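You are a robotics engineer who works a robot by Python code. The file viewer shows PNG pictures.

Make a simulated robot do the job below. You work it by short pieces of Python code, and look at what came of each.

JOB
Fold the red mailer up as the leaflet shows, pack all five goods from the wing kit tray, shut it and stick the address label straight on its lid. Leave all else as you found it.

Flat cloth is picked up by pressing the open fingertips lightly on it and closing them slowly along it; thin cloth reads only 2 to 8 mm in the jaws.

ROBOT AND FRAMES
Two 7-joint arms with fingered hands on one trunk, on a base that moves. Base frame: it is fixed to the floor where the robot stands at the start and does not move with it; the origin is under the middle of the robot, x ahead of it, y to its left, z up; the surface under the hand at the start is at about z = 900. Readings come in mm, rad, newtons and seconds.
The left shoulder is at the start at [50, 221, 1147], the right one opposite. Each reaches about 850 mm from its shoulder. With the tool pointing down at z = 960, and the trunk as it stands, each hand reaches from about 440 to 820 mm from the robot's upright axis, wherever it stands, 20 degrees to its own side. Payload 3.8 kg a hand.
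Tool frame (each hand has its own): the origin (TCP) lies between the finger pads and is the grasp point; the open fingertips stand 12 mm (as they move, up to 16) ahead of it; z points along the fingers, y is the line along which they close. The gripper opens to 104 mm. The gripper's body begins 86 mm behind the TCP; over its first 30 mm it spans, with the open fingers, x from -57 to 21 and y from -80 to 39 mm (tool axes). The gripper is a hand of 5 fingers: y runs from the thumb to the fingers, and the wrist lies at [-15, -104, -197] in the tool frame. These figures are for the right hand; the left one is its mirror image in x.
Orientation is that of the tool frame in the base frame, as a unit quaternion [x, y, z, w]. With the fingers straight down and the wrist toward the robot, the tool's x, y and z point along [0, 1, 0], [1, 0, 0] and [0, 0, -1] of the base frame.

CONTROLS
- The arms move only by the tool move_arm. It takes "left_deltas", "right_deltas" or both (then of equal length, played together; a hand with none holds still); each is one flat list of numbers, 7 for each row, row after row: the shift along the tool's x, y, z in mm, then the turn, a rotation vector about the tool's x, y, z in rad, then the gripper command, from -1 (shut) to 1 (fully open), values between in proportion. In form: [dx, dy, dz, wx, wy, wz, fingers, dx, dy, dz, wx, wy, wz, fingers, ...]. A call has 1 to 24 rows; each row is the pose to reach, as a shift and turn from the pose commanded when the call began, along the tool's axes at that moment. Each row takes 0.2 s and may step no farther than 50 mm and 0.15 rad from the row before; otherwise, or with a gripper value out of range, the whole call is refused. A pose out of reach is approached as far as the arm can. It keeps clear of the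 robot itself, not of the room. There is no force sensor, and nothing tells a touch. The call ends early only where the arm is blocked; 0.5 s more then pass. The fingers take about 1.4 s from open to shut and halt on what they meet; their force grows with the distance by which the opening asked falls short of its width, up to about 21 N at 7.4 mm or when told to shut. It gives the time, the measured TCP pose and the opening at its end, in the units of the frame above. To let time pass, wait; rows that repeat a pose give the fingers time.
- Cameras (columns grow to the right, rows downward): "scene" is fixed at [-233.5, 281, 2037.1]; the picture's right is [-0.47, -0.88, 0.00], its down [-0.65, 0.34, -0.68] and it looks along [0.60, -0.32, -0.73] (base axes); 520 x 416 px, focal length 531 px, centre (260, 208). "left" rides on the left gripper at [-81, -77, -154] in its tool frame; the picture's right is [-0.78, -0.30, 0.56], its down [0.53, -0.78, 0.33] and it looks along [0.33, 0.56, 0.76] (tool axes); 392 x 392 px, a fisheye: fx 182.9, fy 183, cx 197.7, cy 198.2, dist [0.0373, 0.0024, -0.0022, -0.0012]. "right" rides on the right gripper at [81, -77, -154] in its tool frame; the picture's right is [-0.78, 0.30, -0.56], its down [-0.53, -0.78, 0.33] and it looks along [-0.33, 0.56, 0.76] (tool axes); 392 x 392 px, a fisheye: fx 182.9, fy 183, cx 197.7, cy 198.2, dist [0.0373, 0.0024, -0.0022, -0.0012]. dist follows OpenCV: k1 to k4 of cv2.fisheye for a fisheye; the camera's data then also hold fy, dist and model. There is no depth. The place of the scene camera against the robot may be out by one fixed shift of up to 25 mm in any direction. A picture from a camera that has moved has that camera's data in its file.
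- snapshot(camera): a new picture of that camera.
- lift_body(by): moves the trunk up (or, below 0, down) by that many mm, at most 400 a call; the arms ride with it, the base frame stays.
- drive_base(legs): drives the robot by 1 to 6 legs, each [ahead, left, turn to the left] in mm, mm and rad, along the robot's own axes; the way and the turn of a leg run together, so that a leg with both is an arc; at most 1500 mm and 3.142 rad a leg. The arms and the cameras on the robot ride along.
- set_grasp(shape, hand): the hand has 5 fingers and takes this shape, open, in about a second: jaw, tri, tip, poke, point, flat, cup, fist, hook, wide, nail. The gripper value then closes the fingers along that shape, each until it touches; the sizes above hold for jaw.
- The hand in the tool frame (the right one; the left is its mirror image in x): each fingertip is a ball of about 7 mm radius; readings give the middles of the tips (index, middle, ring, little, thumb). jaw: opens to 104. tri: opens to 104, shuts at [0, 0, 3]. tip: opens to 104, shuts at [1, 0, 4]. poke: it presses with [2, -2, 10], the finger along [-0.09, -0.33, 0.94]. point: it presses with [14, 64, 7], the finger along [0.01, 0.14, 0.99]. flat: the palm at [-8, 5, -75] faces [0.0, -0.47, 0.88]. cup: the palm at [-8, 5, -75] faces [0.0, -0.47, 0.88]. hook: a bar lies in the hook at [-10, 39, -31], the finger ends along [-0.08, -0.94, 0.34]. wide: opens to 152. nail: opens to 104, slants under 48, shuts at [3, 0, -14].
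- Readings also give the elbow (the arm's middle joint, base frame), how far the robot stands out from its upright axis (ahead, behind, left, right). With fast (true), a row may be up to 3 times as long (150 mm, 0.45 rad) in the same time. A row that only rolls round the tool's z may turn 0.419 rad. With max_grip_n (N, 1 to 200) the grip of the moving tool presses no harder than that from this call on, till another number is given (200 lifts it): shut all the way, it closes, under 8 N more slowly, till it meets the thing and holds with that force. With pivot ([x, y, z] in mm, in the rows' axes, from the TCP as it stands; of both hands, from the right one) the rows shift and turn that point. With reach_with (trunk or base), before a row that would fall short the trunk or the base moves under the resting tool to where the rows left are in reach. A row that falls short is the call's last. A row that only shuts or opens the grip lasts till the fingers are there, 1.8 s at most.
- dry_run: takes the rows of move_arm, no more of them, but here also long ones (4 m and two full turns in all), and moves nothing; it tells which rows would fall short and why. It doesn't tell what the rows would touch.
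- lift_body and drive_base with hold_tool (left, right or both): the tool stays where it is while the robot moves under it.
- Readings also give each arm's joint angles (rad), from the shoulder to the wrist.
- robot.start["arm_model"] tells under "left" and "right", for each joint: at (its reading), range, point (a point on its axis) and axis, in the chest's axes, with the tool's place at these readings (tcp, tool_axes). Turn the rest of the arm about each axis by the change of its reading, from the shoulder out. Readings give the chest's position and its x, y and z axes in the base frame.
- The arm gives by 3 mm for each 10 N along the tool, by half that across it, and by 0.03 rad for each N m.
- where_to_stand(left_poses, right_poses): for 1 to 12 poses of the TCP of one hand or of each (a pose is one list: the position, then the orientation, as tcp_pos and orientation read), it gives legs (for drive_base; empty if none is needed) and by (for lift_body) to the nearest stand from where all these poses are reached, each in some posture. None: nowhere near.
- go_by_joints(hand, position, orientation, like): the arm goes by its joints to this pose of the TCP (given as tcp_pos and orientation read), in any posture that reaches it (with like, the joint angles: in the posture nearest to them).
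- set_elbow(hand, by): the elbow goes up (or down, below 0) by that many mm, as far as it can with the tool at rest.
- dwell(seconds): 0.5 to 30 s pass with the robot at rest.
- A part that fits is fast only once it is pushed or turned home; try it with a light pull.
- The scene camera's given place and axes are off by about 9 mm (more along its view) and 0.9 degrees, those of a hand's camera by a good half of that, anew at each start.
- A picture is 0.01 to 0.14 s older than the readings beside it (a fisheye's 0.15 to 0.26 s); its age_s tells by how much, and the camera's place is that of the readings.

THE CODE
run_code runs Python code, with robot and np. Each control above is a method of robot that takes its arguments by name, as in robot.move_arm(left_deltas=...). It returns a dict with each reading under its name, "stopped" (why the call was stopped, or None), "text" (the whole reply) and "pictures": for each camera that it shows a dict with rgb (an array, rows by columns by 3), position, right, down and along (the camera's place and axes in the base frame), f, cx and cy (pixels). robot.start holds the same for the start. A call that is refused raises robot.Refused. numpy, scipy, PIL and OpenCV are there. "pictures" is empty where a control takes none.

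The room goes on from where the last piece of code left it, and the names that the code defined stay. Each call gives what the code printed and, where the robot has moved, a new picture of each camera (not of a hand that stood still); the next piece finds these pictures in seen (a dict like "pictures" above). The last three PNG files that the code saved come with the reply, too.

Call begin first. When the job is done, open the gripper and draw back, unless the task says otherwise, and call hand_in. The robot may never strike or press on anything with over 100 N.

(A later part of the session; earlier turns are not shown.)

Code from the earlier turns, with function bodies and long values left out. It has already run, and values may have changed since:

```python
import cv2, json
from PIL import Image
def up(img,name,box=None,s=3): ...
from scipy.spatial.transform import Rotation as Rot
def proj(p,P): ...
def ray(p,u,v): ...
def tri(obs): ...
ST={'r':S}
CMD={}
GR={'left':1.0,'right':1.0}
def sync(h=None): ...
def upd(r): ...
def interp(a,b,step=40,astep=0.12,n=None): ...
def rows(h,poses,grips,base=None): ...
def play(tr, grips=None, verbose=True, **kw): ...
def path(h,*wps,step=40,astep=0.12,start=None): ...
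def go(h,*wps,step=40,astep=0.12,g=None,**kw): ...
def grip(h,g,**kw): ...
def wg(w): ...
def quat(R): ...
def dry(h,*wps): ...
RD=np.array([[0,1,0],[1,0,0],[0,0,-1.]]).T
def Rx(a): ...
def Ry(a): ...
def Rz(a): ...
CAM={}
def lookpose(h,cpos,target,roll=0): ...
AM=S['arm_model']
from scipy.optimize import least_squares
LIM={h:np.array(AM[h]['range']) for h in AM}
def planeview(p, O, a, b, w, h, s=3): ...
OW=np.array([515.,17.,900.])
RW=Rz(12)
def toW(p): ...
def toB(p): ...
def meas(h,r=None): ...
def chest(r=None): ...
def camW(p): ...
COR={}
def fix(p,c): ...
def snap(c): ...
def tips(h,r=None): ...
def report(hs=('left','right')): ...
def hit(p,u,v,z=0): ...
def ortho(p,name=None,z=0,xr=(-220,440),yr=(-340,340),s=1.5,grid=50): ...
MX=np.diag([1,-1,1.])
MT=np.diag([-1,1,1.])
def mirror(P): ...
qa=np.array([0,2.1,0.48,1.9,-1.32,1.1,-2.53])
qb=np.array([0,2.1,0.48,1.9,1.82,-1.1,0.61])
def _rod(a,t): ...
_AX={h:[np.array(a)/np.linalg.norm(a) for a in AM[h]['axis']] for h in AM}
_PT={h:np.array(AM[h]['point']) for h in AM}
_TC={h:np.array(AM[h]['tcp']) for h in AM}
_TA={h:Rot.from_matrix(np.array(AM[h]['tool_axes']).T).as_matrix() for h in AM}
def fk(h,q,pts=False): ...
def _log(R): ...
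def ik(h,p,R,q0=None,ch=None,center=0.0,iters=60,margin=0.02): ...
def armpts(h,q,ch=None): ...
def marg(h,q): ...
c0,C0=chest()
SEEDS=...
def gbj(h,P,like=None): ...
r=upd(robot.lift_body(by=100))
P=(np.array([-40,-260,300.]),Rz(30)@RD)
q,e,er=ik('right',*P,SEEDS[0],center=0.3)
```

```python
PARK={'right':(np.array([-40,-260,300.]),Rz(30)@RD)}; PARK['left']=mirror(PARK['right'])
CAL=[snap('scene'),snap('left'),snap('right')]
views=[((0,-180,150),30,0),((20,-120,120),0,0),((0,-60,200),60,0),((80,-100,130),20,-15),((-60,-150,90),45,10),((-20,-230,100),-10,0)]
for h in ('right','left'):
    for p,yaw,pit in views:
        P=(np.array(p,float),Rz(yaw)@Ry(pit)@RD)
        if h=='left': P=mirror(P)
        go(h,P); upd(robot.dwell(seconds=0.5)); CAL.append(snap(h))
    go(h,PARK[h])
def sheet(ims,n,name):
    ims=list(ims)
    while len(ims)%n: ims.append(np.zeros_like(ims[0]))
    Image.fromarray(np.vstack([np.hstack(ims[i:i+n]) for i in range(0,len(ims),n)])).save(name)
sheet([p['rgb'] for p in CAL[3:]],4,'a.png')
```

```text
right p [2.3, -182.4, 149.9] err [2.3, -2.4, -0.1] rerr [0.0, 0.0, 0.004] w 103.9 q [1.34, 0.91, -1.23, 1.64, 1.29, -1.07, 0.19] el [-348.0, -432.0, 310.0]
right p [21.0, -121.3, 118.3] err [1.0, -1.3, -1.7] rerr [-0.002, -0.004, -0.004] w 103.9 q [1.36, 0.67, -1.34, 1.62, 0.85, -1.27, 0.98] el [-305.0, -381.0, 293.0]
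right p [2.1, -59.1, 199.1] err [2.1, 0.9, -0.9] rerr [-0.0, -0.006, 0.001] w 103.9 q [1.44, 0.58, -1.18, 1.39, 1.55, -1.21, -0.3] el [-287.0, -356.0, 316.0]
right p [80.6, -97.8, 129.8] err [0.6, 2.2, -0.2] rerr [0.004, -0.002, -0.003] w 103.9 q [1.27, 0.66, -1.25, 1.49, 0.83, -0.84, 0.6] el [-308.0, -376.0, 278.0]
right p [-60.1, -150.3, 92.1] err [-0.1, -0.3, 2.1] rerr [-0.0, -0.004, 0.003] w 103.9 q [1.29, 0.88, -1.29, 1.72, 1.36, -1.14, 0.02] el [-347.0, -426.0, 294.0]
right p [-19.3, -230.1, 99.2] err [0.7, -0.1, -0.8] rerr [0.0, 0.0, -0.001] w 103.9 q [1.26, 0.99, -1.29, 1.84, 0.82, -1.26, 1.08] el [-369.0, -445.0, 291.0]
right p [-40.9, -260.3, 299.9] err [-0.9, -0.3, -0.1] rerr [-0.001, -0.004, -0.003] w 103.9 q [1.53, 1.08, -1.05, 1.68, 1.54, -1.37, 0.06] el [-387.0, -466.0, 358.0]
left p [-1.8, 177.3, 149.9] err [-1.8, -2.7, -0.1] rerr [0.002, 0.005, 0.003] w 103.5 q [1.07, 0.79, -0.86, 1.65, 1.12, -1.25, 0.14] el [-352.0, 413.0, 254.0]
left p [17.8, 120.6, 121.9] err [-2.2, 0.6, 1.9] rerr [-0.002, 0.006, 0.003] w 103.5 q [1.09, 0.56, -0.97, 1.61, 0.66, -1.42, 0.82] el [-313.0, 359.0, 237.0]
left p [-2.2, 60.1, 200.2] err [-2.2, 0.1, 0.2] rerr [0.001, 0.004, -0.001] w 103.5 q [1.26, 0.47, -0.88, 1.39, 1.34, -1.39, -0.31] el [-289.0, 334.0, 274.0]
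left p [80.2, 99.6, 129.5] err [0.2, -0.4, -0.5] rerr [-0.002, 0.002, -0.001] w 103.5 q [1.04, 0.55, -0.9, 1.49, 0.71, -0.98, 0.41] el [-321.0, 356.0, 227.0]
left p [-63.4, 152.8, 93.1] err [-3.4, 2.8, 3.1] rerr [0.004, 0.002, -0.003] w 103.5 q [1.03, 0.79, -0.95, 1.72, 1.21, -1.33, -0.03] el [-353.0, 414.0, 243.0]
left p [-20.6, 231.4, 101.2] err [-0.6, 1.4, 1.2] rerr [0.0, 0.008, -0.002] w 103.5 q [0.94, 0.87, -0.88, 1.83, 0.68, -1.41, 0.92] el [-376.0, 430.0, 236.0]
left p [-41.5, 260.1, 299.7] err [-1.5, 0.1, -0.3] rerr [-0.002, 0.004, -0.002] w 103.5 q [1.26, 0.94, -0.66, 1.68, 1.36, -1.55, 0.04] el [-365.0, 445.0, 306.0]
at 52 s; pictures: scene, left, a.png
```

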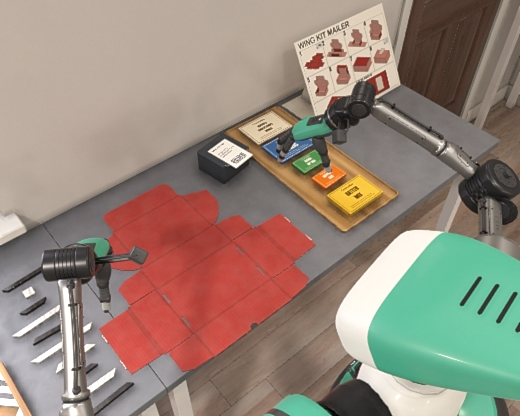

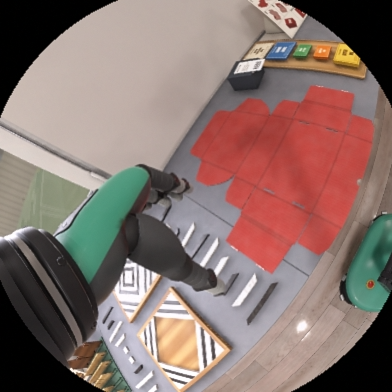

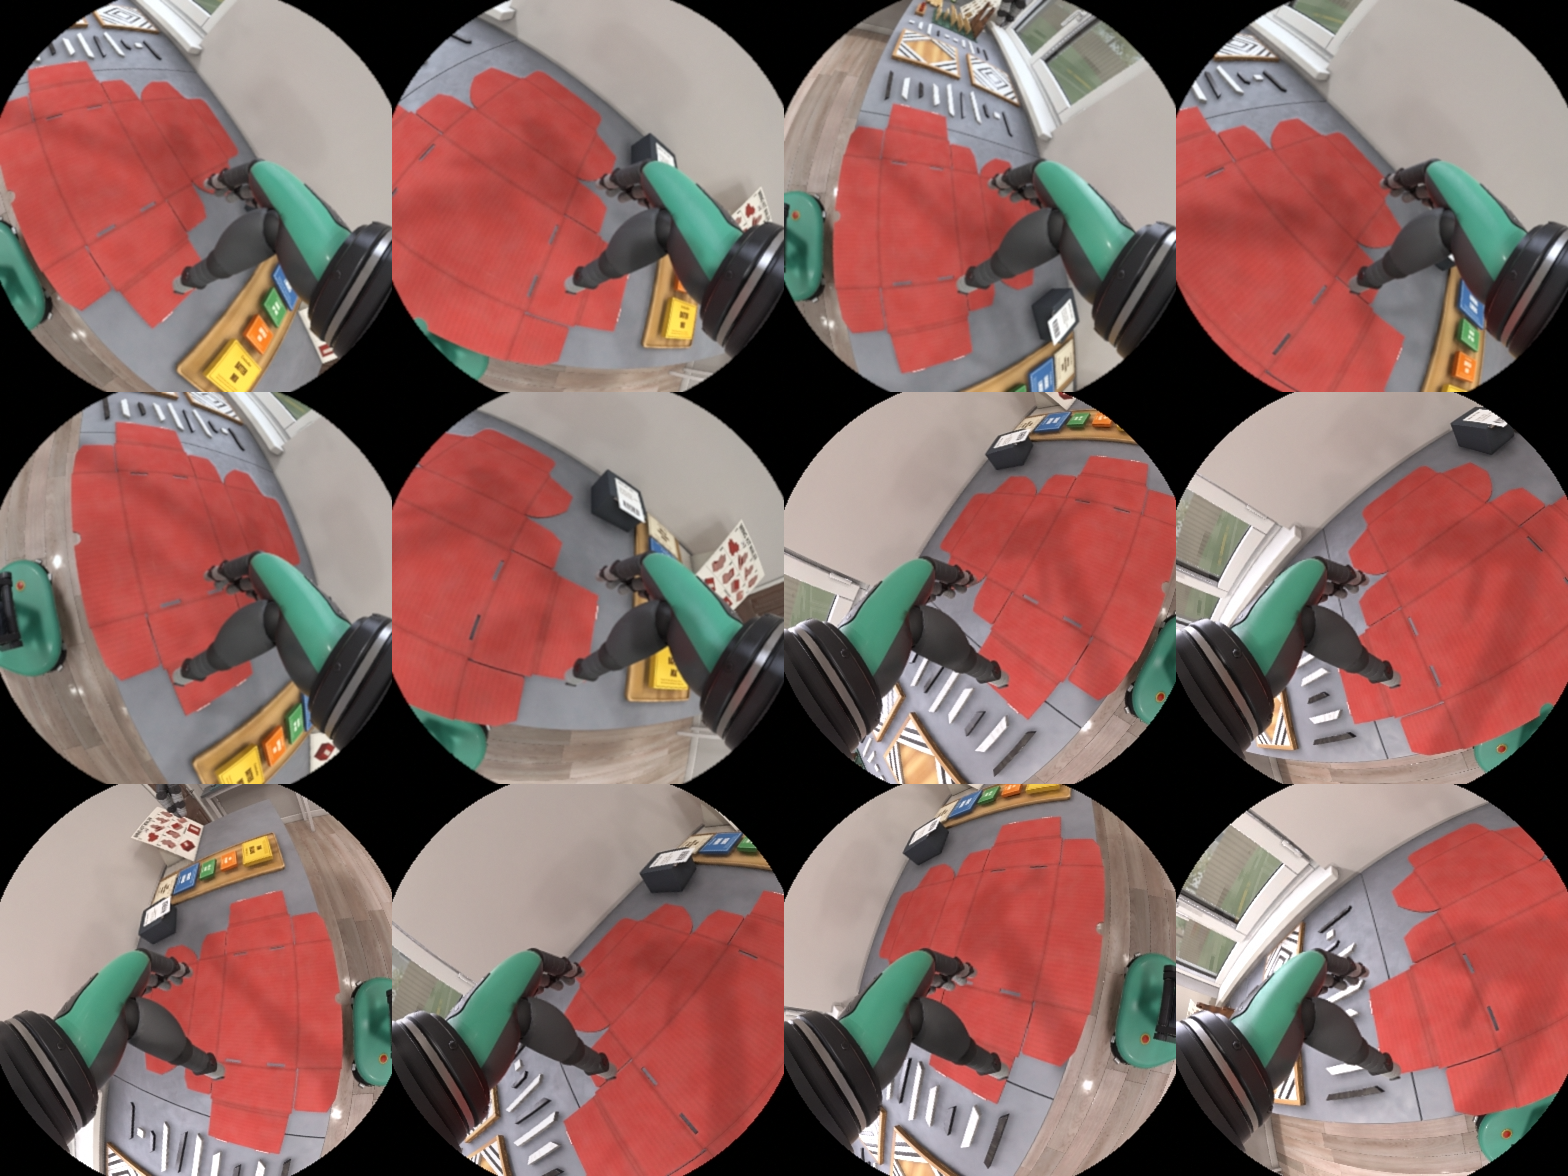

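```python
def rays(p,uv):
    uv=np.asarray(uv,float)
    if p.get('model')=='fisheye':
        x=(uv[:,0]-p['cx'])/p['f']; y=(uv[:,1]-p['cy'])/p['fy']; td=np.hypot(x,y); th=td.copy(); k=p['dist']
        for i in range(8): th=td/(1+k[0]*th**2+k[1]*th**4+k[2]*th**6+k[3]*th**8)
        s=np.sin(th)/np.maximum(td,1e-9); D=np.stack([x*s,y*s,np.cos(th)],1)
    else:
        D=np.stack([(uv[:,0]-p['cx'])/p['f'],(uv[:,1]-p['cy'])/p['f'],np.ones(len(uv))],1); D/=np.linalg.norm(D,axis=1)[:,None]
    return D@np.stack([p['right'],p['down'],p['along']])
def hits(p,uv,z=0):
    D=rays(p,uv); return p['position']+D*((z-p['position'][2])/D[:,2])[:,None]
def redness(rgb):
    f=rgb.astype(np.float32); return f[...,0]-(f[...,1]+f[...,2])/2
def edgepts(p):
    r=cv2.resize(redness(p['rgb']),None,fx=4,fy=4,interpolation=cv2.INTER_CUBIC)
    lv=np.median(r[r>70]); m=(r>lv*0.5+2).astype(np.uint8)
    cs,_=cv2.findContours(m,cv2.RETR_EXTERNAL,cv2.CHAIN_APPROX_NONE)
    pts=np.vstack([c[:,0] for c in cs if len(c)>300])[::4]; uv=(pts+0.5)/4-0.5
    g=p['rgb'].astype(float).max(2); dark=cv2.dilate((g<70).astype(np.uint8),np.ones((7,7)))
    ok=dark[np.clip(np.round(uv[:,1]).astype(int),0,g.shape[0]-1),np.clip(np.round(uv[:,0]).astype(int),0,g.shape[1]-1)]==0
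    ok&=(uv.min(1)>3)&(uv[:,0]<g.shape[1]-4)&(uv[:,1]<g.shape[0]-4)
    return uv[ok]
EP=[edgepts(p) for p in CAL]
# segments: (axis, sign, param index, lo, hi of other coordinate (abs for Y))
names=['Xf','Ye','Xi','Yi','Xt','Yt','Yw']; d0=np.array([164,200,77,294,397,110,188.])
segs=[(0,-1,0,20,110,True),(1,0,1,-140,-92,False),(1,0,1,92,140,False),(0,1,2,222,285,True),(0,-1,2,222,285,True),(1,0,3,-12,12,False),(1,0,3,60,70,False),(1,0,3,-70,-60,False),(0,1,4,0,90,True),(1,0,5,335,375,False),(1,0,6,245,280,False)]
def cams_from(x):
    COR['scene']=(x[0:3]*1e-3,x[3:6]);COR['left']=(x[6:9]*1e-3,x[9:12]);COR['right']=(x[12:15]*1e-3,x[15:18])
def local(x,i,uv):
    p=fix(CAL[i],CAL[i]['name']); H=hits(p,uv,x[21]); Q=(H-[x[18],x[19],0])@Rz(x[20]); return Q,np.linalg.norm(H-p['position'],axis=1)/p['f']
x=np.r_[np.zeros(18),0,3,0,0,d0]
for tol in (18,10,5,3):
    cams_from(x); AS=[]
    for i in range(len(CAL)):
        Q,_=local(x,i,EP[i]); idx=[];ax=[];sg=[];pi=[]
        for a_,s_,k,lo,hi,ab in segs:
            o=np.abs(Q[:,1-a_]) if ab else Q[:,1-a_]; sgn=np.sign(Q[:,a_]) if s_==0 else np.full(len(Q),s_)
            m=np.where((o>lo)&(o<hi)&(np.abs(Q[:,a_]*sgn-x[22+k])<tol))[0]
            idx+=list(m);ax+=[a_]*len(m);sg+=list(sgn[m]);pi+=[k]*len(m)
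        AS.append((np.array(idx),np.array(ax),np.array(sg),np.array(pi)))
    def res(x,split=False):
        cams_from(x); out=[]
        for i,(idx,ax,sg,pi) in enumerate(AS):
            Q,sc_=local(x,i,EP[i][idx]); out.append((Q[np.arange(len(idx)),ax]*sg-x[22+pi])/sc_*0.25)
        if split: return out
        pr=np.r_[x[0:3]/16,x[3:6]/18,x[6:9]/9,x[9:12]/4,x[12:15]/9,x[15:18]/4]
        return np.concatenate(out+[pr])
    x=least_squares(res,x,loss='soft_l1',f_scale=0.5 if tol<10 else 2).x
    print(tol,x,[round(float(np.std(o)*4),2) for o in res(x,True)])
cams_from(x); XC=x.copy()
ims=[ortho(fix(p,p['name']),z=x[21],s=2,grid=0).astype(float) for p in CAL]
med=np.zeros_like(ims[0]); st=np.stack(ims); ok=st.max(3)>90
st[~ok]=np.nan; med=np.nan_to_num(np.nanmedian(st[3:],0)).astype(np.uint8)
Image.fromarray(med).save('a.png')
```

```text
18 [ -8.28   7.13  -6.61  -2.94  -6.62  -9.69   5.88  -0.33   0.46   0.7    1.98  -2.92  -1.72   8.32   0.    -4.79   5.6    2.97  -5.86  -2.92   0.39   2.76
 163.36 199.85  76.72 292.12 396.26 109.22 186.15] [0.8, 0.48, 0.38, 1.62, 0.83, 0.88, 1.96, 1.09, 1.78, 0.81, 0.72, 0.43, 0.82, 1.63, 1.38]
10 [ -5.4    5.21  -4.1   -0.55  -1.23  -6.79   5.9   -0.39   0.28   0.89   1.94  -2.85  -2.48   8.77  -1.    -5.11   5.31   2.99  -6.03  -3.07   0.41   2.44
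 163.3  199.98  77.05 292.74 396.94 109.25 186.22] [0.22, 0.5, 0.37, 0.74, 0.69, 0.46, 0.41, 0.6, 0.92, 0.73, 0.61, 0.28, 0.48, 0.84, 0.88]
5 [ -5.7    5.31  -4.37  -0.58  -1.41  -8.49   5.36  -0.16   0.56   0.98   1.9   -2.56  -2.48   8.85  -1.08  -5.46   5.49   3.28  -6.12  -2.99   0.42   1.65
 163.35 200.18  77.39 293.37 397.5  109.36 186.42] [0.2, 0.52, 0.35, 0.37, 0.6, 0.44, 0.44, 0.38, 0.7, 0.35, 0.58, 0.26, 0.44, 0.32, 0.63]
3 [ -5.67   5.21  -4.5   -0.53  -1.26  -8.49   5.21  -0.22   0.56   1.04   1.95  -2.43  -2.47   8.97  -1.2   -5.59   5.45   3.39  -6.11  -2.92   0.43   1.48
 163.36 200.19  77.44 293.39 397.54 109.38 186.42] [0.2, 0.49, 0.32, 0.37, 0.56, 0.44, 0.42, 0.35, 0.64, 0.35, 0.54, 0.26, 0.43, 0.29, 0.6]
code15:54: RuntimeWarning: All-NaN slice encountered
  st[~ok]=np.nan; med=np.nan_to_num(np.nanmedian(st[3:],0)).astype(np.uint8)
at 52 s; pictures: a.png
```

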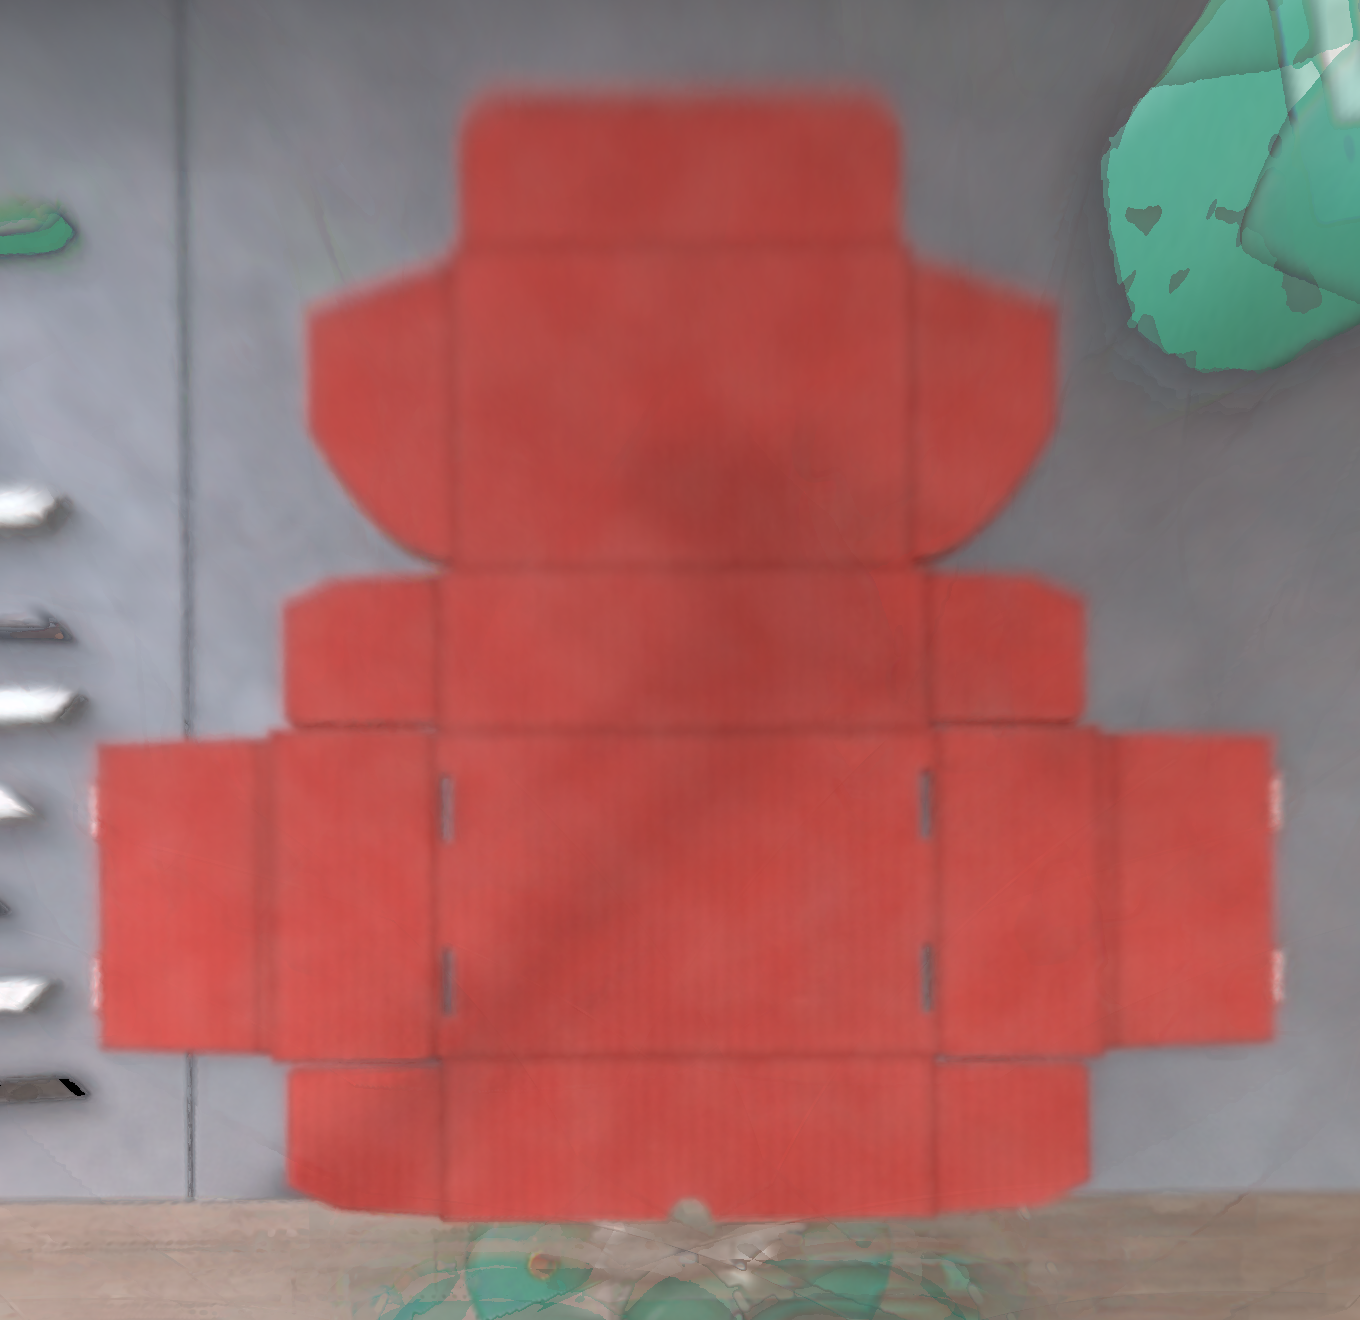

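```python
def reframe(dx,dy,dth,dz=0):
    global OW,RW
    old={h:(toB(CMD[h][0]),RW@CMD[h][1]) for h in CMD}
    OW=OW+RW@np.array([dx,dy,dz]); RW=RW@Rz(dth)
    for h in CMD: CMD[h]=(toW(old[h][0]),RW.T@old[h][1])
reframe(XC[18],XC[19],XC[20]); print(OW)
def shape(h,s):
    r=upd(robot.set_grasp(shape=s,hand=h)); GR[h]=1.0
    if r['stopped']: print('STOP',r['stopped'])
# left hand as a model in front of the right camera
PL=(np.array([0,40,130.]),Rz(-20)@Rx(0)@Ry(-10)@RD)
PR=(np.array([40,-150,130.]),Rz(65)@Ry(-30)@RD)
for h,P in (('left',PL),('right',PR)): print(ik(h,*P))
print(PR[0]+PR[1]@CAM['right'][0], PL[0]+PL[1]@CAM['left'][0])
ims=[]
for s_ in ('point','poke','flat','hook','nail','tip','tri','fist'):
    shape('right',s_); print(s_,ST['r']['right_width'],ST['r']['right_fingertips']); ims.append(snap('right')['rgb'][120:330,130:340])
    if s_ in('nail','tip','tri','hook'):
        grip('right',-1,verbose=False); print('  shut',ST['r']['right_width'],ST['r']['right_fingertips']); ims.append(snap('right')['rgb'][120:330,130:340])
sheet([cv2.resize(i,None,fx=1.8,fy=1.8,interpolation=cv2.INTER_CUBIC) for i in ims],4,'a.png')
```

```text
[509.63  12.87 900.  ]
(array([ 1.04,  0.54, -1.01,  1.77,  0.61, -1.22,  0.69]), np.float64(0.016109191188045904), np.float64(6.640833473675769e-05))
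(array([ 1.04,  0.78, -0.94,  1.24,  2.14, -0.92, -1.17]), np.float64(0.0005410139014567902), np.float64(1.5482308878590064e-06))
[ -95.08 -244.42  224.86] [-123.22   -1.46  266.84]
point 0.0 [[13.4, 66.2, -0.8], [-9.2, -7.1, -55.8], [-25.4, -10.2, -58.8], [-36.8, -11.8, -61.2], [18.1, 32.7, -27.3]]
poke 0.0 [[1.1, 7.3, 4.9], [-9.0, -4.1, -42.3], [-24.7, -6.8, -51.0], [-36.8, -9.3, -55.4], [11.2, 1.3, -38.9]]
flat 0.0 [[9.9, 93.0, -20.4], [-9.5, 102.2, -15.8], [-32.6, 93.4, -18.6], [-56.2, 68.0, -30.0], [43.1, 55.1, -46.1]]
hook 40.1 [[7.1, 34.6, -15.7], [-10.5, 38.3, -9.1], [-28.2, 35.4, -13.5], [-48.0, 22.9, -28.9], [50.1, 49.0, -42.6]]
  shut 1.6 [[6.9, 3.2, -54.2], [-9.8, 2.9, -52.3], [-27.2, -0.8, -55.7], [-43.1, -1.8, -60.2], [39.5, 53.4, -44.8]]
nail 91.1 [[0.0, 53.8, 2.2], [-8.7, -4.1, -47.7], [-24.7, -6.7, -55.4], [-36.1, -6.9, -61.0], [7.5, -52.9, 4.6]]
  shut 0.0 [[3.3, 4.8, -14.1], [-8.0, -4.1, -47.3], [-24.7, -6.7, -55.4], [-36.1, -7.7, -60.5], [2.5, -8.3, -15.0]]
tip 95.6 [[-0.6, 56.4, 3.3], [-8.0, -4.1, -47.3], [-25.2, -6.5, -56.0], [-35.9, -8.0, -61.7], [1.3, -56.6, 1.8]]
  shut 59.2 [[0.2, 54.8, 3.8], [-8.0, -4.1, -47.3], [-24.5, -6.6, -54.7], [-35.9, -8.0, -61.7], [-0.4, -14.6, 3.2]]
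tri 96.7 [[9.2, 58.8, 3.6], [-9.0, 57.1, 5.4], [-24.5, -6.6, -54.7], [-37.0, -8.2, -62.1], [-0.2, -58.2, 1.9]]
  shut 0.2 [[9.2, 2.9, 4.6], [-7.6, 3.3, 4.2], [-24.5, -6.6, -54.7], [-37.0, -8.2, -62.1], [0.1, -6.4, 2.6]]
fist 0.2 [[6.0, -5.7, -56.3], [-9.0, -7.9, -52.3], [-24.8, -10.5, -56.2], [-38.4, -10.8, -62.3], [20.2, 20.1, -19.5]]
at 78 s; pictures: scene, right, a.png
```

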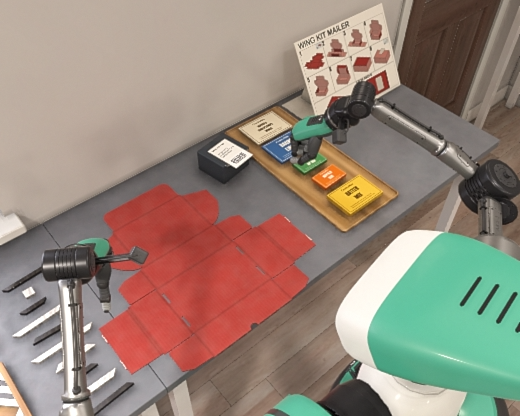

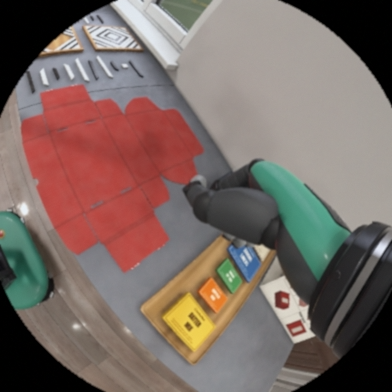

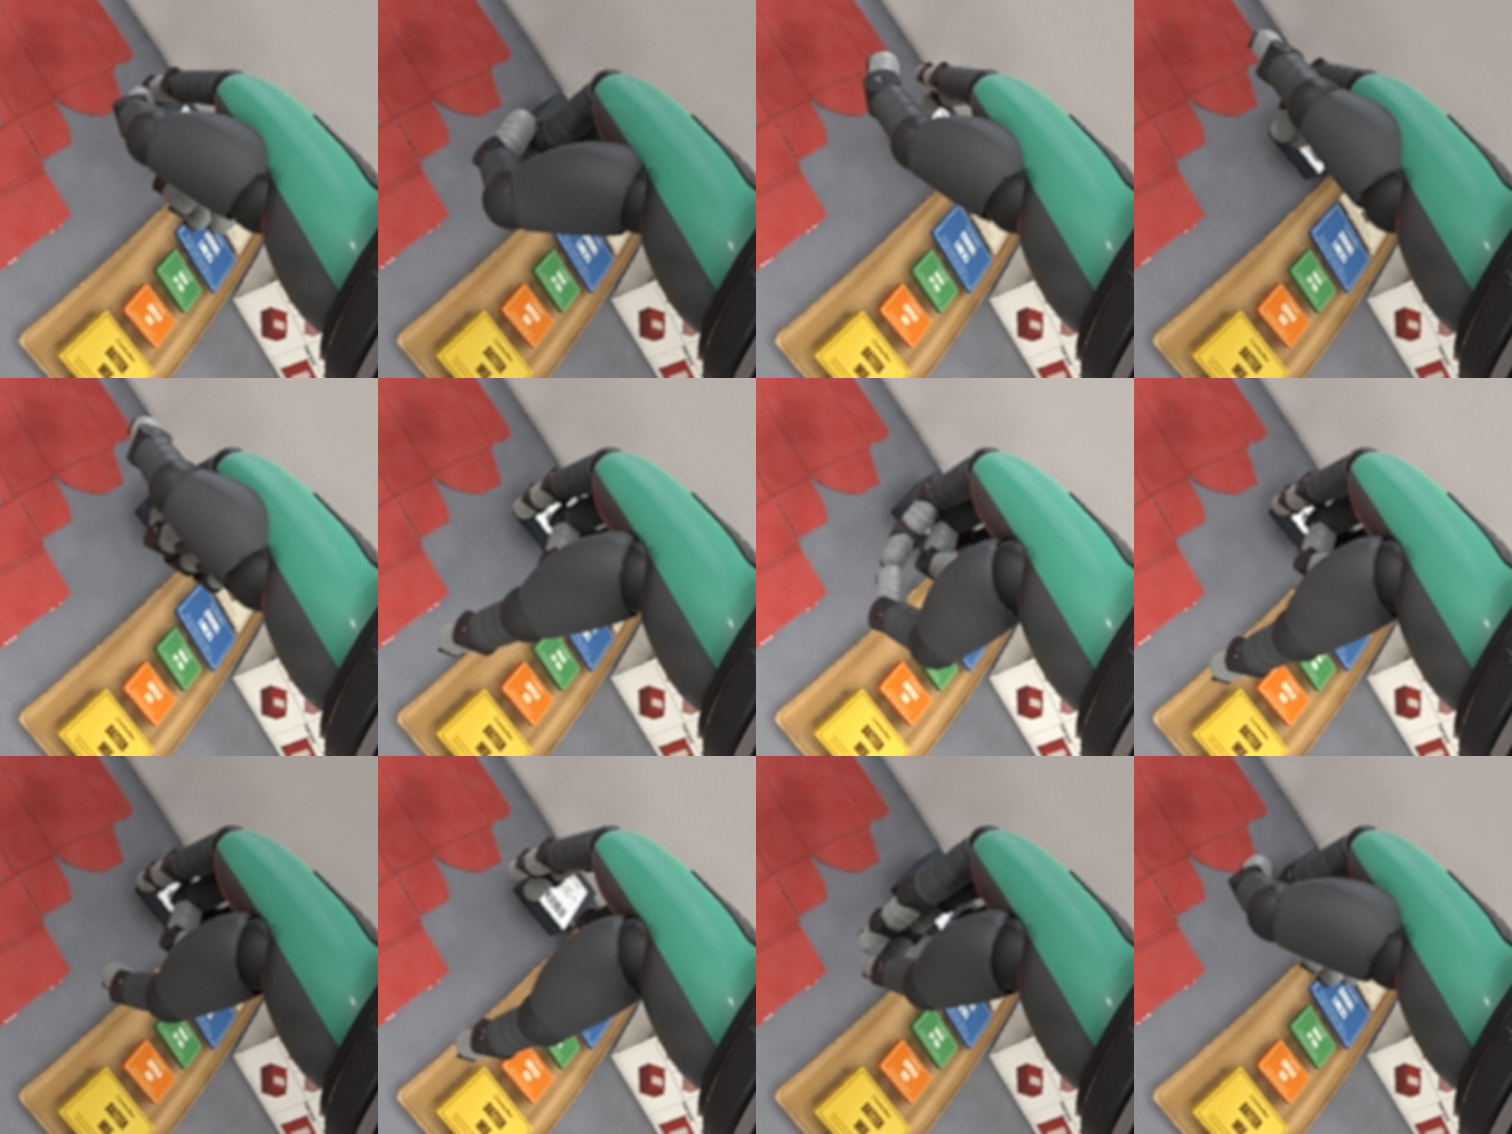

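```python
shape('right','nail')
PL=(np.array([40,70,100.]),Rz(-60)@RD)
PR=(np.array([-50,-30,185.]),Rx(30)@RD)
print(ik('left',*PL),ik('right',*PR))
go('left',PL); go('right',PR)
def persp(p,target,size=400,fov=60,upv=(0,0,1)):
    a=np.array(target,float)-p['position']; a/=np.linalg.norm(a); r=np.cross(a,upv); r/=np.linalg.norm(r); d=np.cross(a,r)
    f=size/2/np.tan(np.radians(fov/2)); U,V=np.meshgrid(np.arange(size)-size/2,np.arange(size)-size/2)
    P=p['position']+a*f+U[...,None]*r+V[...,None]*d; uv=proj(p,P).astype(np.float32)
    im=np.ascontiguousarray(cv2.remap(p['rgb'],uv[...,0],uv[...,1],cv2.INTER_CUBIC))
    return dict(position=p['position'],right=r,down=d,along=a,f=f,cx=size/2,cy=size/2,rgb=im)
def mark(v,P,col=(0,255,0),r=2):
    for u in np.atleast_2d(proj(v,P)): cv2.circle(v['rgb'],(int(round(u[0])),int(round(u[1]))),r,col,-1)
def line(v,P,col=(0,255,0),close=False):
    cv2.polylines(v['rgb'],[np.round(proj(v,np.array(P,float))*8).astype(np.int32)],close,col,1,cv2.LINE_AA,3)
ims=[]
def shot():
    p,R=meas('right'); v=persp(snap('left'),p+R@[0,10,-25],500,70,-R[:,2]); mark(v,tips('right')); ims.append(v['rgb']); print(ST['r']['right_width'],ST['r']['right_fingertips'])
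for w in (70,48,30,0):
    grip('right',wg(w),verbose=False); shot()
for s_ in ('point','poke'):
    shape('right',s_); shot()
sheet(ims,3,'a.png')
```

```text
(array([ 1.15,  0.41, -0.92,  1.18,  1.29, -1.21, -0.5 ]), np.float64(0.0032559647099162834), np.float64(6.259315538441369e-06)) (array([ 1.31,  0.84, -1.23,  1.96,  1.02, -1.04,  1.33]), np.float64(0.0019637916344049685), np.float64(7.95886168488263e-06))
left p [41.5, 69.9, 102.1] err [1.5, -0.1, 2.1] rerr [-0.003, 0.008, -0.006] w 103.5 q [1.15, 0.4, -0.9, 1.18, 1.29, -1.23, -0.51] el [-286.0, 323.0, 242.0]
right p [-49.8, -26.9, 185.0] err [0.2, 3.1, -0.0] rerr [-0.002, -0.0, -0.001] w 94.2 q [1.29, 0.82, -1.22, 1.96, 1.0, -1.05, 1.33] el [-333.0, -411.0, 293.0]
70.7 [[0.2, 42.4, 2.8], [-8.8, -4.5, -46.8], [-24.5, -6.4, -56.6], [-36.9, -8.5, -61.4], [-0.5, -42.9, 2.0]]
47.0 [[1.2, 30.1, -15.3], [-8.8, -4.5, -46.8], [-24.5, -6.4, -56.6], [-36.4, -8.8, -62.0], [1.5, -31.4, -13.9]]
30.8 [[2.1, 22.0, -13.9], [-8.8, -4.5, -46.8], [-24.5, -6.4, -56.6], [-36.4, -8.8, -62.0], [1.2, -23.5, -15.3]]
0.0 [[5.1, 3.6, -13.6], [-9.5, -3.0, -47.7], [-24.5, -6.4, -56.6], [-36.4, -8.8, -62.0], [1.4, -6.7, -14.7]]
0.0 [[14.4, 65.0, -1.0], [-10.4, -7.7, -55.5], [-25.1, -11.1, -57.9], [-36.6, -10.6, -61.3], [18.2, 33.2, -27.3]]
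0.0 [[2.7, 4.1, 3.9], [-9.2, -4.2, -45.3], [-24.8, -6.1, -53.2], [-37.4, -9.0, -55.1], [11.6, 0.1, -39.2]]
at 92 s; pictures: scene, right, left, a.png
```

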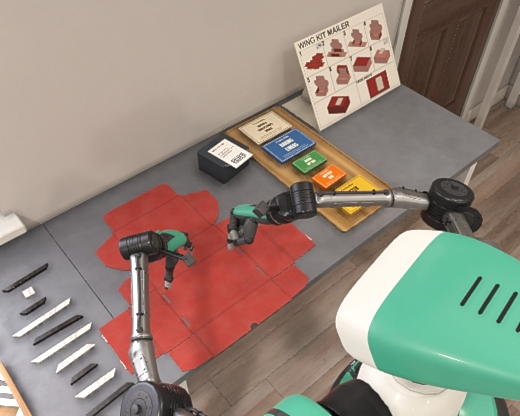

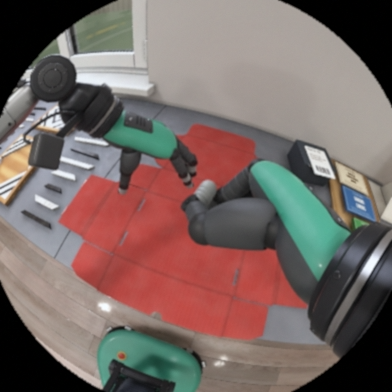

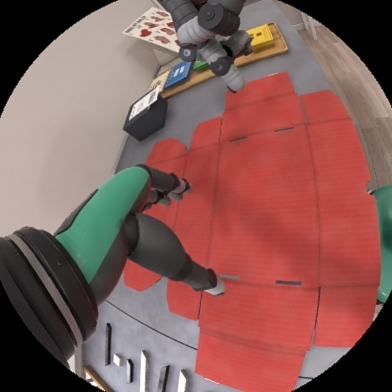

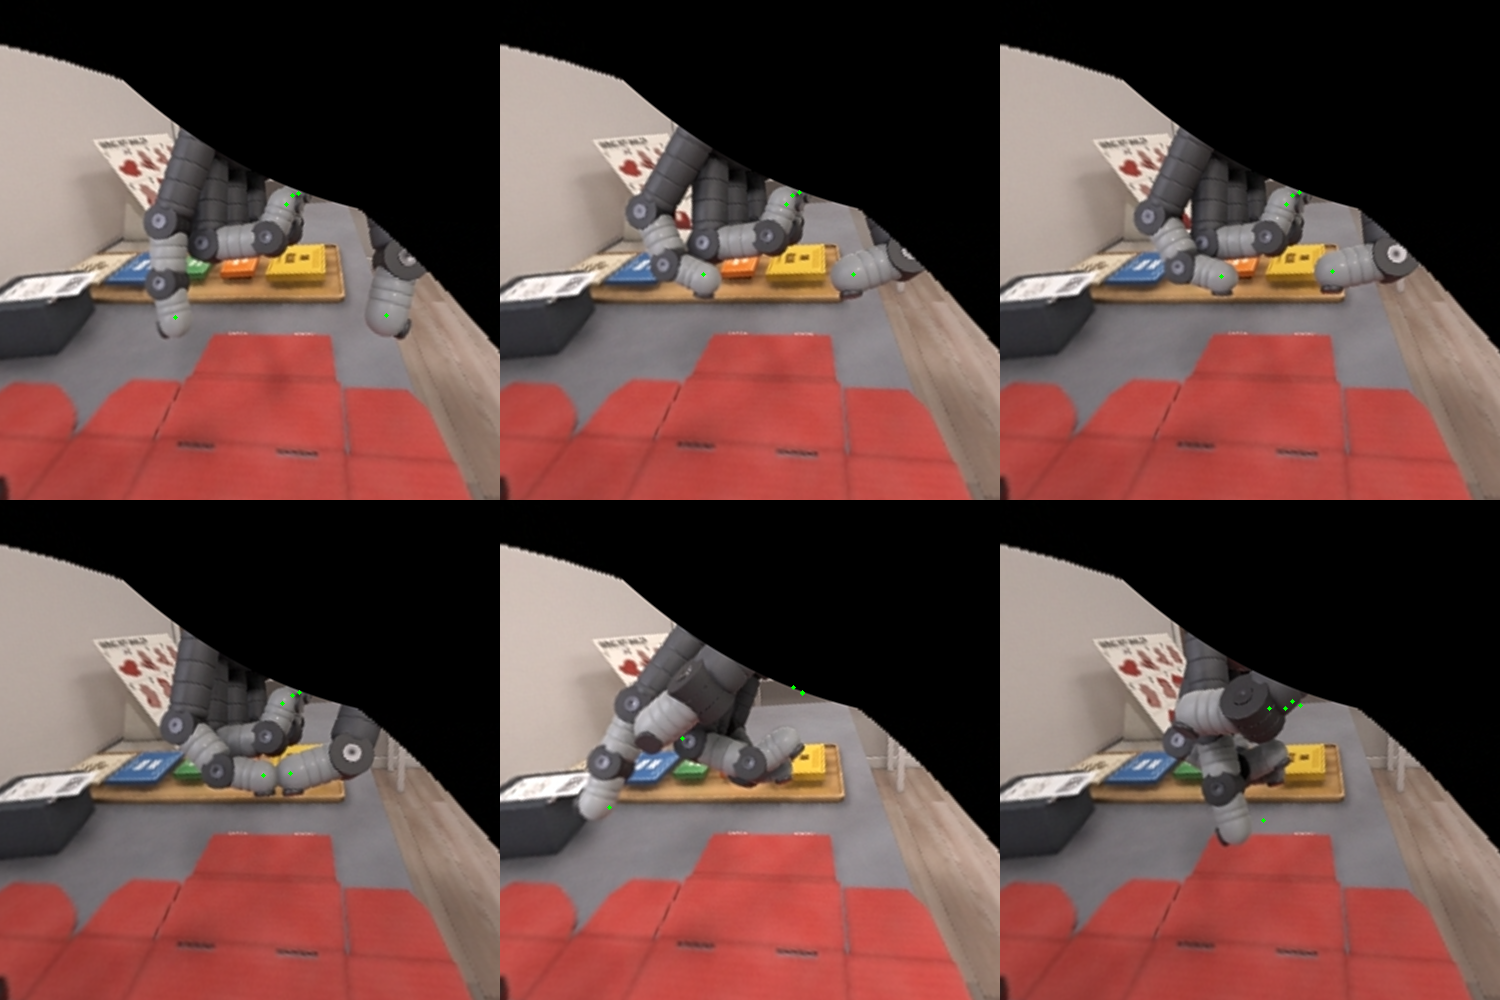

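```python
go('right',(np.array([-35,-40,120.]),Rx(25)@RD))
ims=[]
def sideview(x0=8):
    upd(robot.dwell(seconds=0.8)); p,R=meas('right'); c=snap('left')
    im=np.ascontiguousarray(planeview(c,p+R@[x0,100,-150],-R[:,1],R[:,2],200,180,3))
    ov=im.copy()
    for y in range(-100,101,20):
        cv2.line(ov,((100-y)*3,0),((100-y)*3,540),(0,255,255),1); cv2.putText(im,str(y),((100-y)*3+2,12),0,0.4,(255,255,0),1)
    for z in range(-140,30,20):
        cv2.line(ov,(0,(z+150)*3),(600,(z+150)*3),(0,255,255),1); cv2.putText(im,str(z),(2,(z+150)*3-2),0,0.4,(255,255,0),1)
    ims.append(cv2.addWeighted(im,0.8,ov,0.2,0)); print(ST['r']['right_fingertips'])
sideview(); shape('right','point'); sideview(12); shape('right','jaw'); sideview(5); grip('right',-1); sideview(5)
sheet(ims,2,'a.png')
```

```text
right p [-36.1, -39.8, 119.6] err [-1.1, 0.2, -0.4] rerr [0.001, -0.001, 0.004] w 0.0 q [1.21, 0.8, -1.28, 1.89, 0.89, -1.0, 1.29] el [-335.0, -404.0, 273.0]
[[1.9, 0.7, 4.3], [-9.5, -3.9, -46.6], [-25.2, -8.0, -55.5], [-37.7, -7.6, -61.5], [6.3, -3.2, -40.8]]
[[13.8, 62.8, 0.3], [-9.7, -8.1, -57.3], [-25.0, -9.5, -62.4], [-37.1, -10.7, -66.9], [16.5, 30.1, -27.3]]
[[5.6, 57.5, 3.1], [-10.8, 58.6, 3.5], [-28.0, 60.3, 0.3], [-42.4, 54.2, -17.3], [-0.3, -59.5, 2.5]]
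right p [-35.6, -39.8, 119.9] err [-0.6, 0.2, -0.1] rerr [-0.0, -0.002, 0.003] w 0.0 q [1.22, 0.8, -1.28, 1.89, 0.89, -1.0, 1.29] el [-336.0, -404.0, 273.0]
[[7.8, 2.5, 3.2], [-11.0, 1.7, 4.0], [-27.0, 4.2, 1.2], [-43.2, 40.0, -12.3], [-1.0, -3.0, 1.9]]
at 103 s; pictures: scene, right, a.png
```

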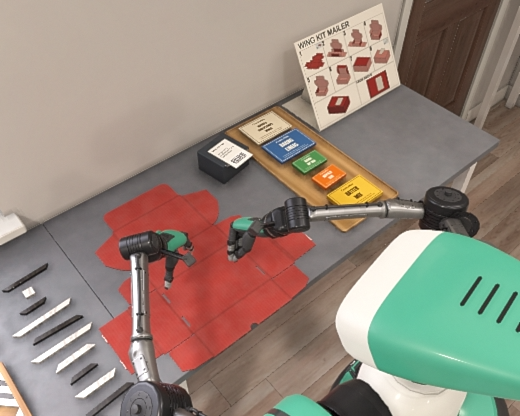

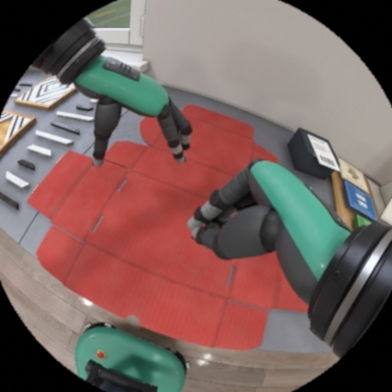

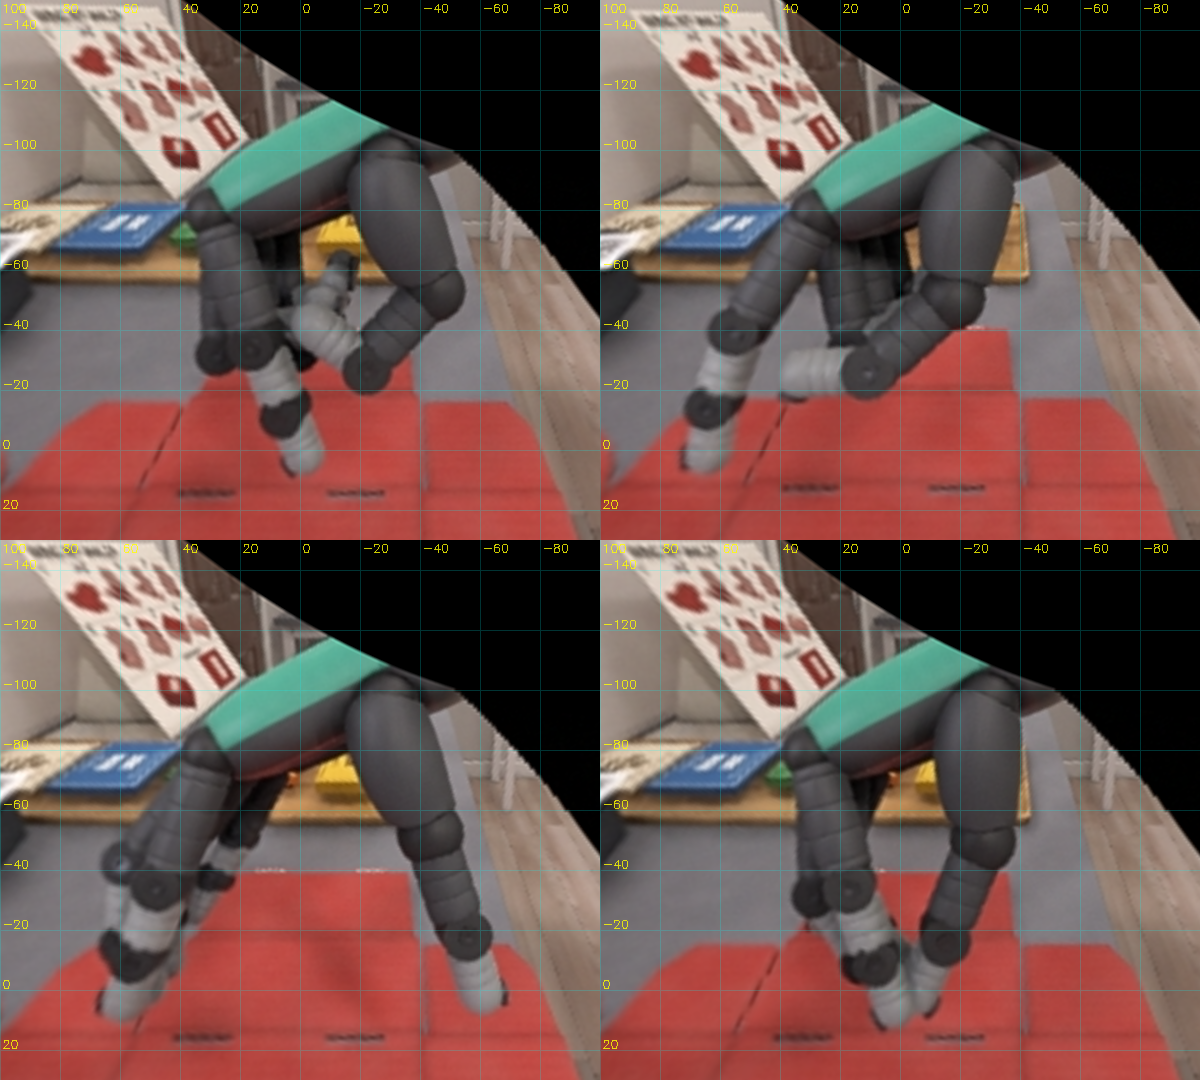

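```python
RU0=np.array([[0,-1,0],[0,0,-1],[1,0,0.]]).T
def RU(yaw,al,roll=0): return Rz(yaw)@Ry(al)@Rx(roll)@RU0
TIP={'point':np.array([13.8,63.0,0.0]),'poke':np.array([1.9,0.7,4.3])}
def at(h,pt,R,off):
    off=np.array(TIP[off] if isinstance(off,str) else off,float)
    if h=='left': off=off*[-1,1,1]
    return (np.array(pt,float)-R@off,R)
def best(h,P,ch=None,n=14,show=3):
    rng=np.random.default_rng(0); out=[]
    for i in range(n):
        q0=np.r_[1.1,0.7,-1.0,1.6,rng.uniform(-2.5,2.5),rng.uniform(-1.5,1.5),rng.uniform(-2.8,2.8)]
        q,e,er=ik(h,*P,q0,ch,center=0.3,iters=50)
        if e<2 and er<0.02 and not any(np.abs(q-o).max()<0.5 for o in out): out.append(q)
    out.sort(key=lambda q:-marg(h,q))
    for q in out[:show]: print('   ',np.round(q,2).tolist(),'m%.2f'%marg(h,q),'el',np.round(armpts(h,q,ch)[3]).tolist())
    return out
for pt in [(-160,-50,-10),(-40,-50,65)]:
  for yaw,al,roll in [(20,10,0),(45,10,0),(30,15,-45),(30,15,-90)]:
    print(pt,yaw,al,roll); best('right',at('right',pt,RU(yaw,al,roll),'point'))
```

```text
(-160, -50, -10) 20 10 0
    [0.88, 0.8, -1.49, 2.32, 0.19, -1.29, -1.9] m0.19 el [-376.0, -404.0, 205.0]
    [-0.42, -0.31, -0.4, 2.32, -0.27, -1.21, 2.85] m0.09 el [-639.0, -112.0, 96.0]
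    [1.58, 0.67, -2.15, 2.32, -2.84, 1.17, 1.74] m0.02 el [-299.0, -376.0, 330.0]
(-160, -50, -10) 45 10 0
    [0.59, 0.99, -1.13, 2.32, -2.61, 0.9, 0.54] m0.19 el [-438.0, -444.0, 205.0]
    [1.16, 1.04, -1.71, 2.32, 0.47, -0.77, -2.28] m0.19 el [-389.0, -451.0, 274.0]
    [-0.26, -0.09, -0.21, 2.32, 0.29, -1.43, 2.53] m0.19 el [-602.0, -180.0, 68.0]
(-160, -50, -10) 30 15 -45
    [-0.31, 0.07, -0.74, 2.18, 2.36, 1.16, -0.3] m0.34 el [-624.0, -215.0, 72.0]
    [1.09, 0.49, -1.91, 2.18, -0.01, -1.7, -2.3] m0.31 el [-313.0, -328.0, 210.0]
    [-0.48, -0.14, -0.63, 2.18, -0.85, -0.98, 2.65] m0.26 el [-666.0, -155.0, 94.0]
(-160, -50, -10) 30 15 -90
    [-0.28, 0.23, -0.86, 1.86, 1.65, 1.02, -0.18] m0.63 el [-618.0, -256.0, 74.0]
    [0.73, 0.42, -1.91, 1.86, -0.74, -1.81, -2.94] m0.06 el [-375.0, -308.0, 132.0]
    [-0.28, 0.23, -0.87, 1.86, -1.49, -1.02, 2.97] m0.04 el [-617.0, -257.0, 73.0]
(-40, -50, 65) 20 10 0
    [1.32, 0.74, -1.54, 2.05, 0.64, -1.14, -2.01] m0.46 el [-316.0, -389.0, 286.0]
    [1.43, 0.73, -1.64, 2.05, -2.48, 1.09, 1.19] m0.38 el [-311.0, -388.0, 307.0]
    [0.17, -0.34, -0.26, 2.05, -0.18, -1.5, 2.92] m0.06 el [-481.0, -109.0, 86.0]
(-40, -50, 65) 45 10 0
    [1.22, 0.9, -1.4, 2.02, -2.13, 0.84, 0.42] m0.50 el [-352.0, -425.0, 280.0]
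    [1.58, 0.89, -1.8, 2.02, 1.05, -0.67, -2.57] m0.43 el [-338.0, -424.0, 340.0]
    [0.28, -0.1, -0.15, 2.02, 0.36, -1.62, 2.64] m0.30 el [-447.0, -179.0, 78.0]
(-40, -50, 65) 30 15 -45
    [1.58, 0.45, -1.97, 2.02, 0.43, -1.42, -2.29] m0.49 el [-269.0, -318.0, 331.0]
    [0.07, -0.14, -0.56, 2.02, 2.58, 1.31, -0.57] m0.26 el [-511.0, -158.0, 67.0]
    [1.76, 0.37, -2.14, 2.02, -2.61, 1.34, 1.01] m0.25 el [-261.0, -296.0, 377.0]
(-40, -50, 65) 30 15 -90
    [-0.02, 0.1, -0.73, 1.86, 1.99, 0.94, -0.54] m0.50 el [-540.0, -222.0, 61.0]
    [-0.11, -0.01, -0.64, 1.86, -1.21, -0.83, 2.54] m0.40 el [-563.0, -194.0, 62.0]
    [1.41, 0.27, -2.21, 1.86, -0.08, -1.74, -2.65] m0.27 el [-264.0, -271.0, 278.0]
at 103 s; pictures: none, as the robot has not moved
```

```python
go('left',PARK['left']); go('right',(np.array([-60,-220,280.]),Rz(30)@RD))
shape('right','point')
P=at('right',(-100,-200,230),RU(35,15),'point')
qs=best('right',P)
q=[q for q in qs if q[4]<-1 and q[0]>0.8]
print(q)
gbj('right',P,[1.4,1.0,-1.3,1.9,-1.9,1.1,0.6])
```

```text
left p [-39.8, 260.3, 301.1] err [0.2, 0.3, 1.1] rerr [-0.003, 0.003, -0.002] w 103.5 q [1.26, 0.95, -0.65, 1.7, 1.36, -1.56, 0.07] el [-358.0, 454.0, 308.0]
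right p [-63.0, -219.8, 278.5] err [-3.0, 0.2, -1.5] rerr [-0.0, -0.0, 0.001] w 0.0 q [1.52, 1.12, -1.1, 1.84, 1.51, -1.32, 0.2] el [-391.0, -462.0, 354.0]
    [1.46, 1.35, -1.11, 2.25, -1.59, 1.2, 0.31] m0.26 el [-454.0, -492.0, 353.0]
    [1.37, 1.34, -1.02, 2.25, 1.54, -1.22, -2.83] m0.17 el [-452.0, -491.0, 347.0]
[array([ 1.46,  1.35, -1.11,  2.25, -1.59,  1.2 ,  0.31])]
right p [-95.0, -179.7, 290.1] err [-0.5, -0.4, -0.8] rerr [-0.002, 0.002, -0.0] w 0.0 q [1.36, 1.34, -1.01, 2.25, -1.61, 1.22, 0.31] el [-450.0, -490.0, 346.0]
at 113 s; pictures: scene, right, left
```

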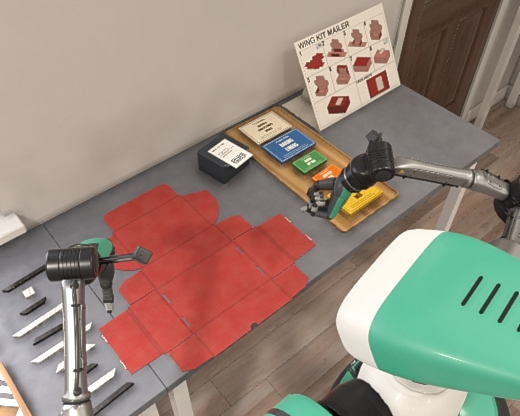

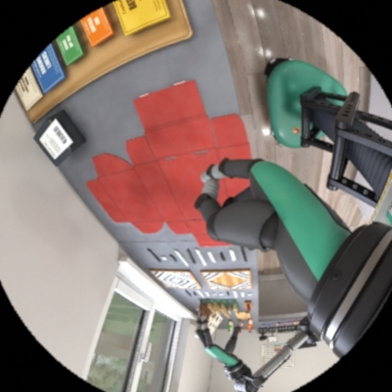

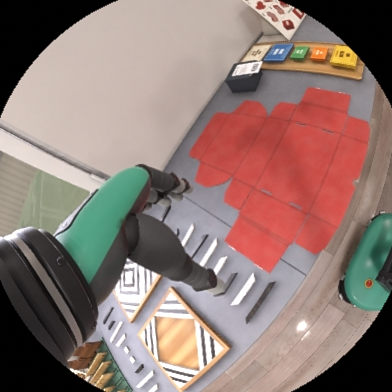

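```python
RLh=Rz(-60)@RD
go('left',(np.array([25,65,120.]),RLh),(np.array([25,65,26.]),RLh))
for z in (20,17,15,13,11.5,10,8.5):
    go('left',[25,65,z],verbose=False); upd(robot.dwell(seconds=0.5)); p,R=meas('left')
    print(z,p,np.round(Rot.from_matrix(R@RLh.T).as_rotvec(),3).tolist(),'tipz',tips('left')[:,2],ST['r']['left_fingertips'][1],ST['r']['left_fingertips'][4])
```

```text
left p [20.4, 65.3, 27.4] err [-4.6, 0.3, 1.4] rerr [0.004, 0.003, -0.004] w 103.5 q [1.02, 0.43, -0.96, 1.23, 1.25, -1.09, -0.51] el [-303.0, 328.0, 212.0]
20 [20.43 64.96 20.5 ] [0.002, 0.002, 0.0] tipz [17.46 16.53 20.51 39.3  18.75] [11.1, 59.3, 3.8] [-0.2, -58.7, 1.9]
17 [22.55 64.39 18.8 ] [0.004, 0.001, -0.002] tipz [15.68 14.79 18.82 37.65 17.12] [11.1, 59.3, 3.8] [-0.2, -58.7, 1.9]
15 [23.21 65.06 16.6 ] [0.004, 0.001, -0.002] tipz [13.48 12.59 16.62 35.45 14.92] [11.1, 59.3, 3.8] [-0.2, -58.7, 1.9]
13 [23.12 65.08 14.2 ] [0.0, 0.0, -0.002] tipz [11.3 10.4 14.4 33.2 12.3] [11.1, 59.3, 3.8] [-0.2, -58.7, 1.9]
11.5 [23.54 64.68 14.6 ] [-0.006, -0.003, -0.002] tipz [12.07 11.17 15.17 33.95 12.33] [11.1, 59.3, 3.8] [-0.2, -58.7, 1.9]
10 [23.56 64.78 14.7 ] [-0.007, -0.007, -0.001] tipz [12.34 11.5  15.55 34.36 12.23] [11.1, 59.3, 3.8] [-0.2, -58.7, 1.9]
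8.5 [21.71 64.27 13.5 ] [-0.013, -0.01, -0.001] tipz [11.51 10.67 14.73 33.51 10.66] [11.1, 59.3, 3.8] [-0.2, -58.7, 1.9]
at 122 s; pictures: scene, left
```

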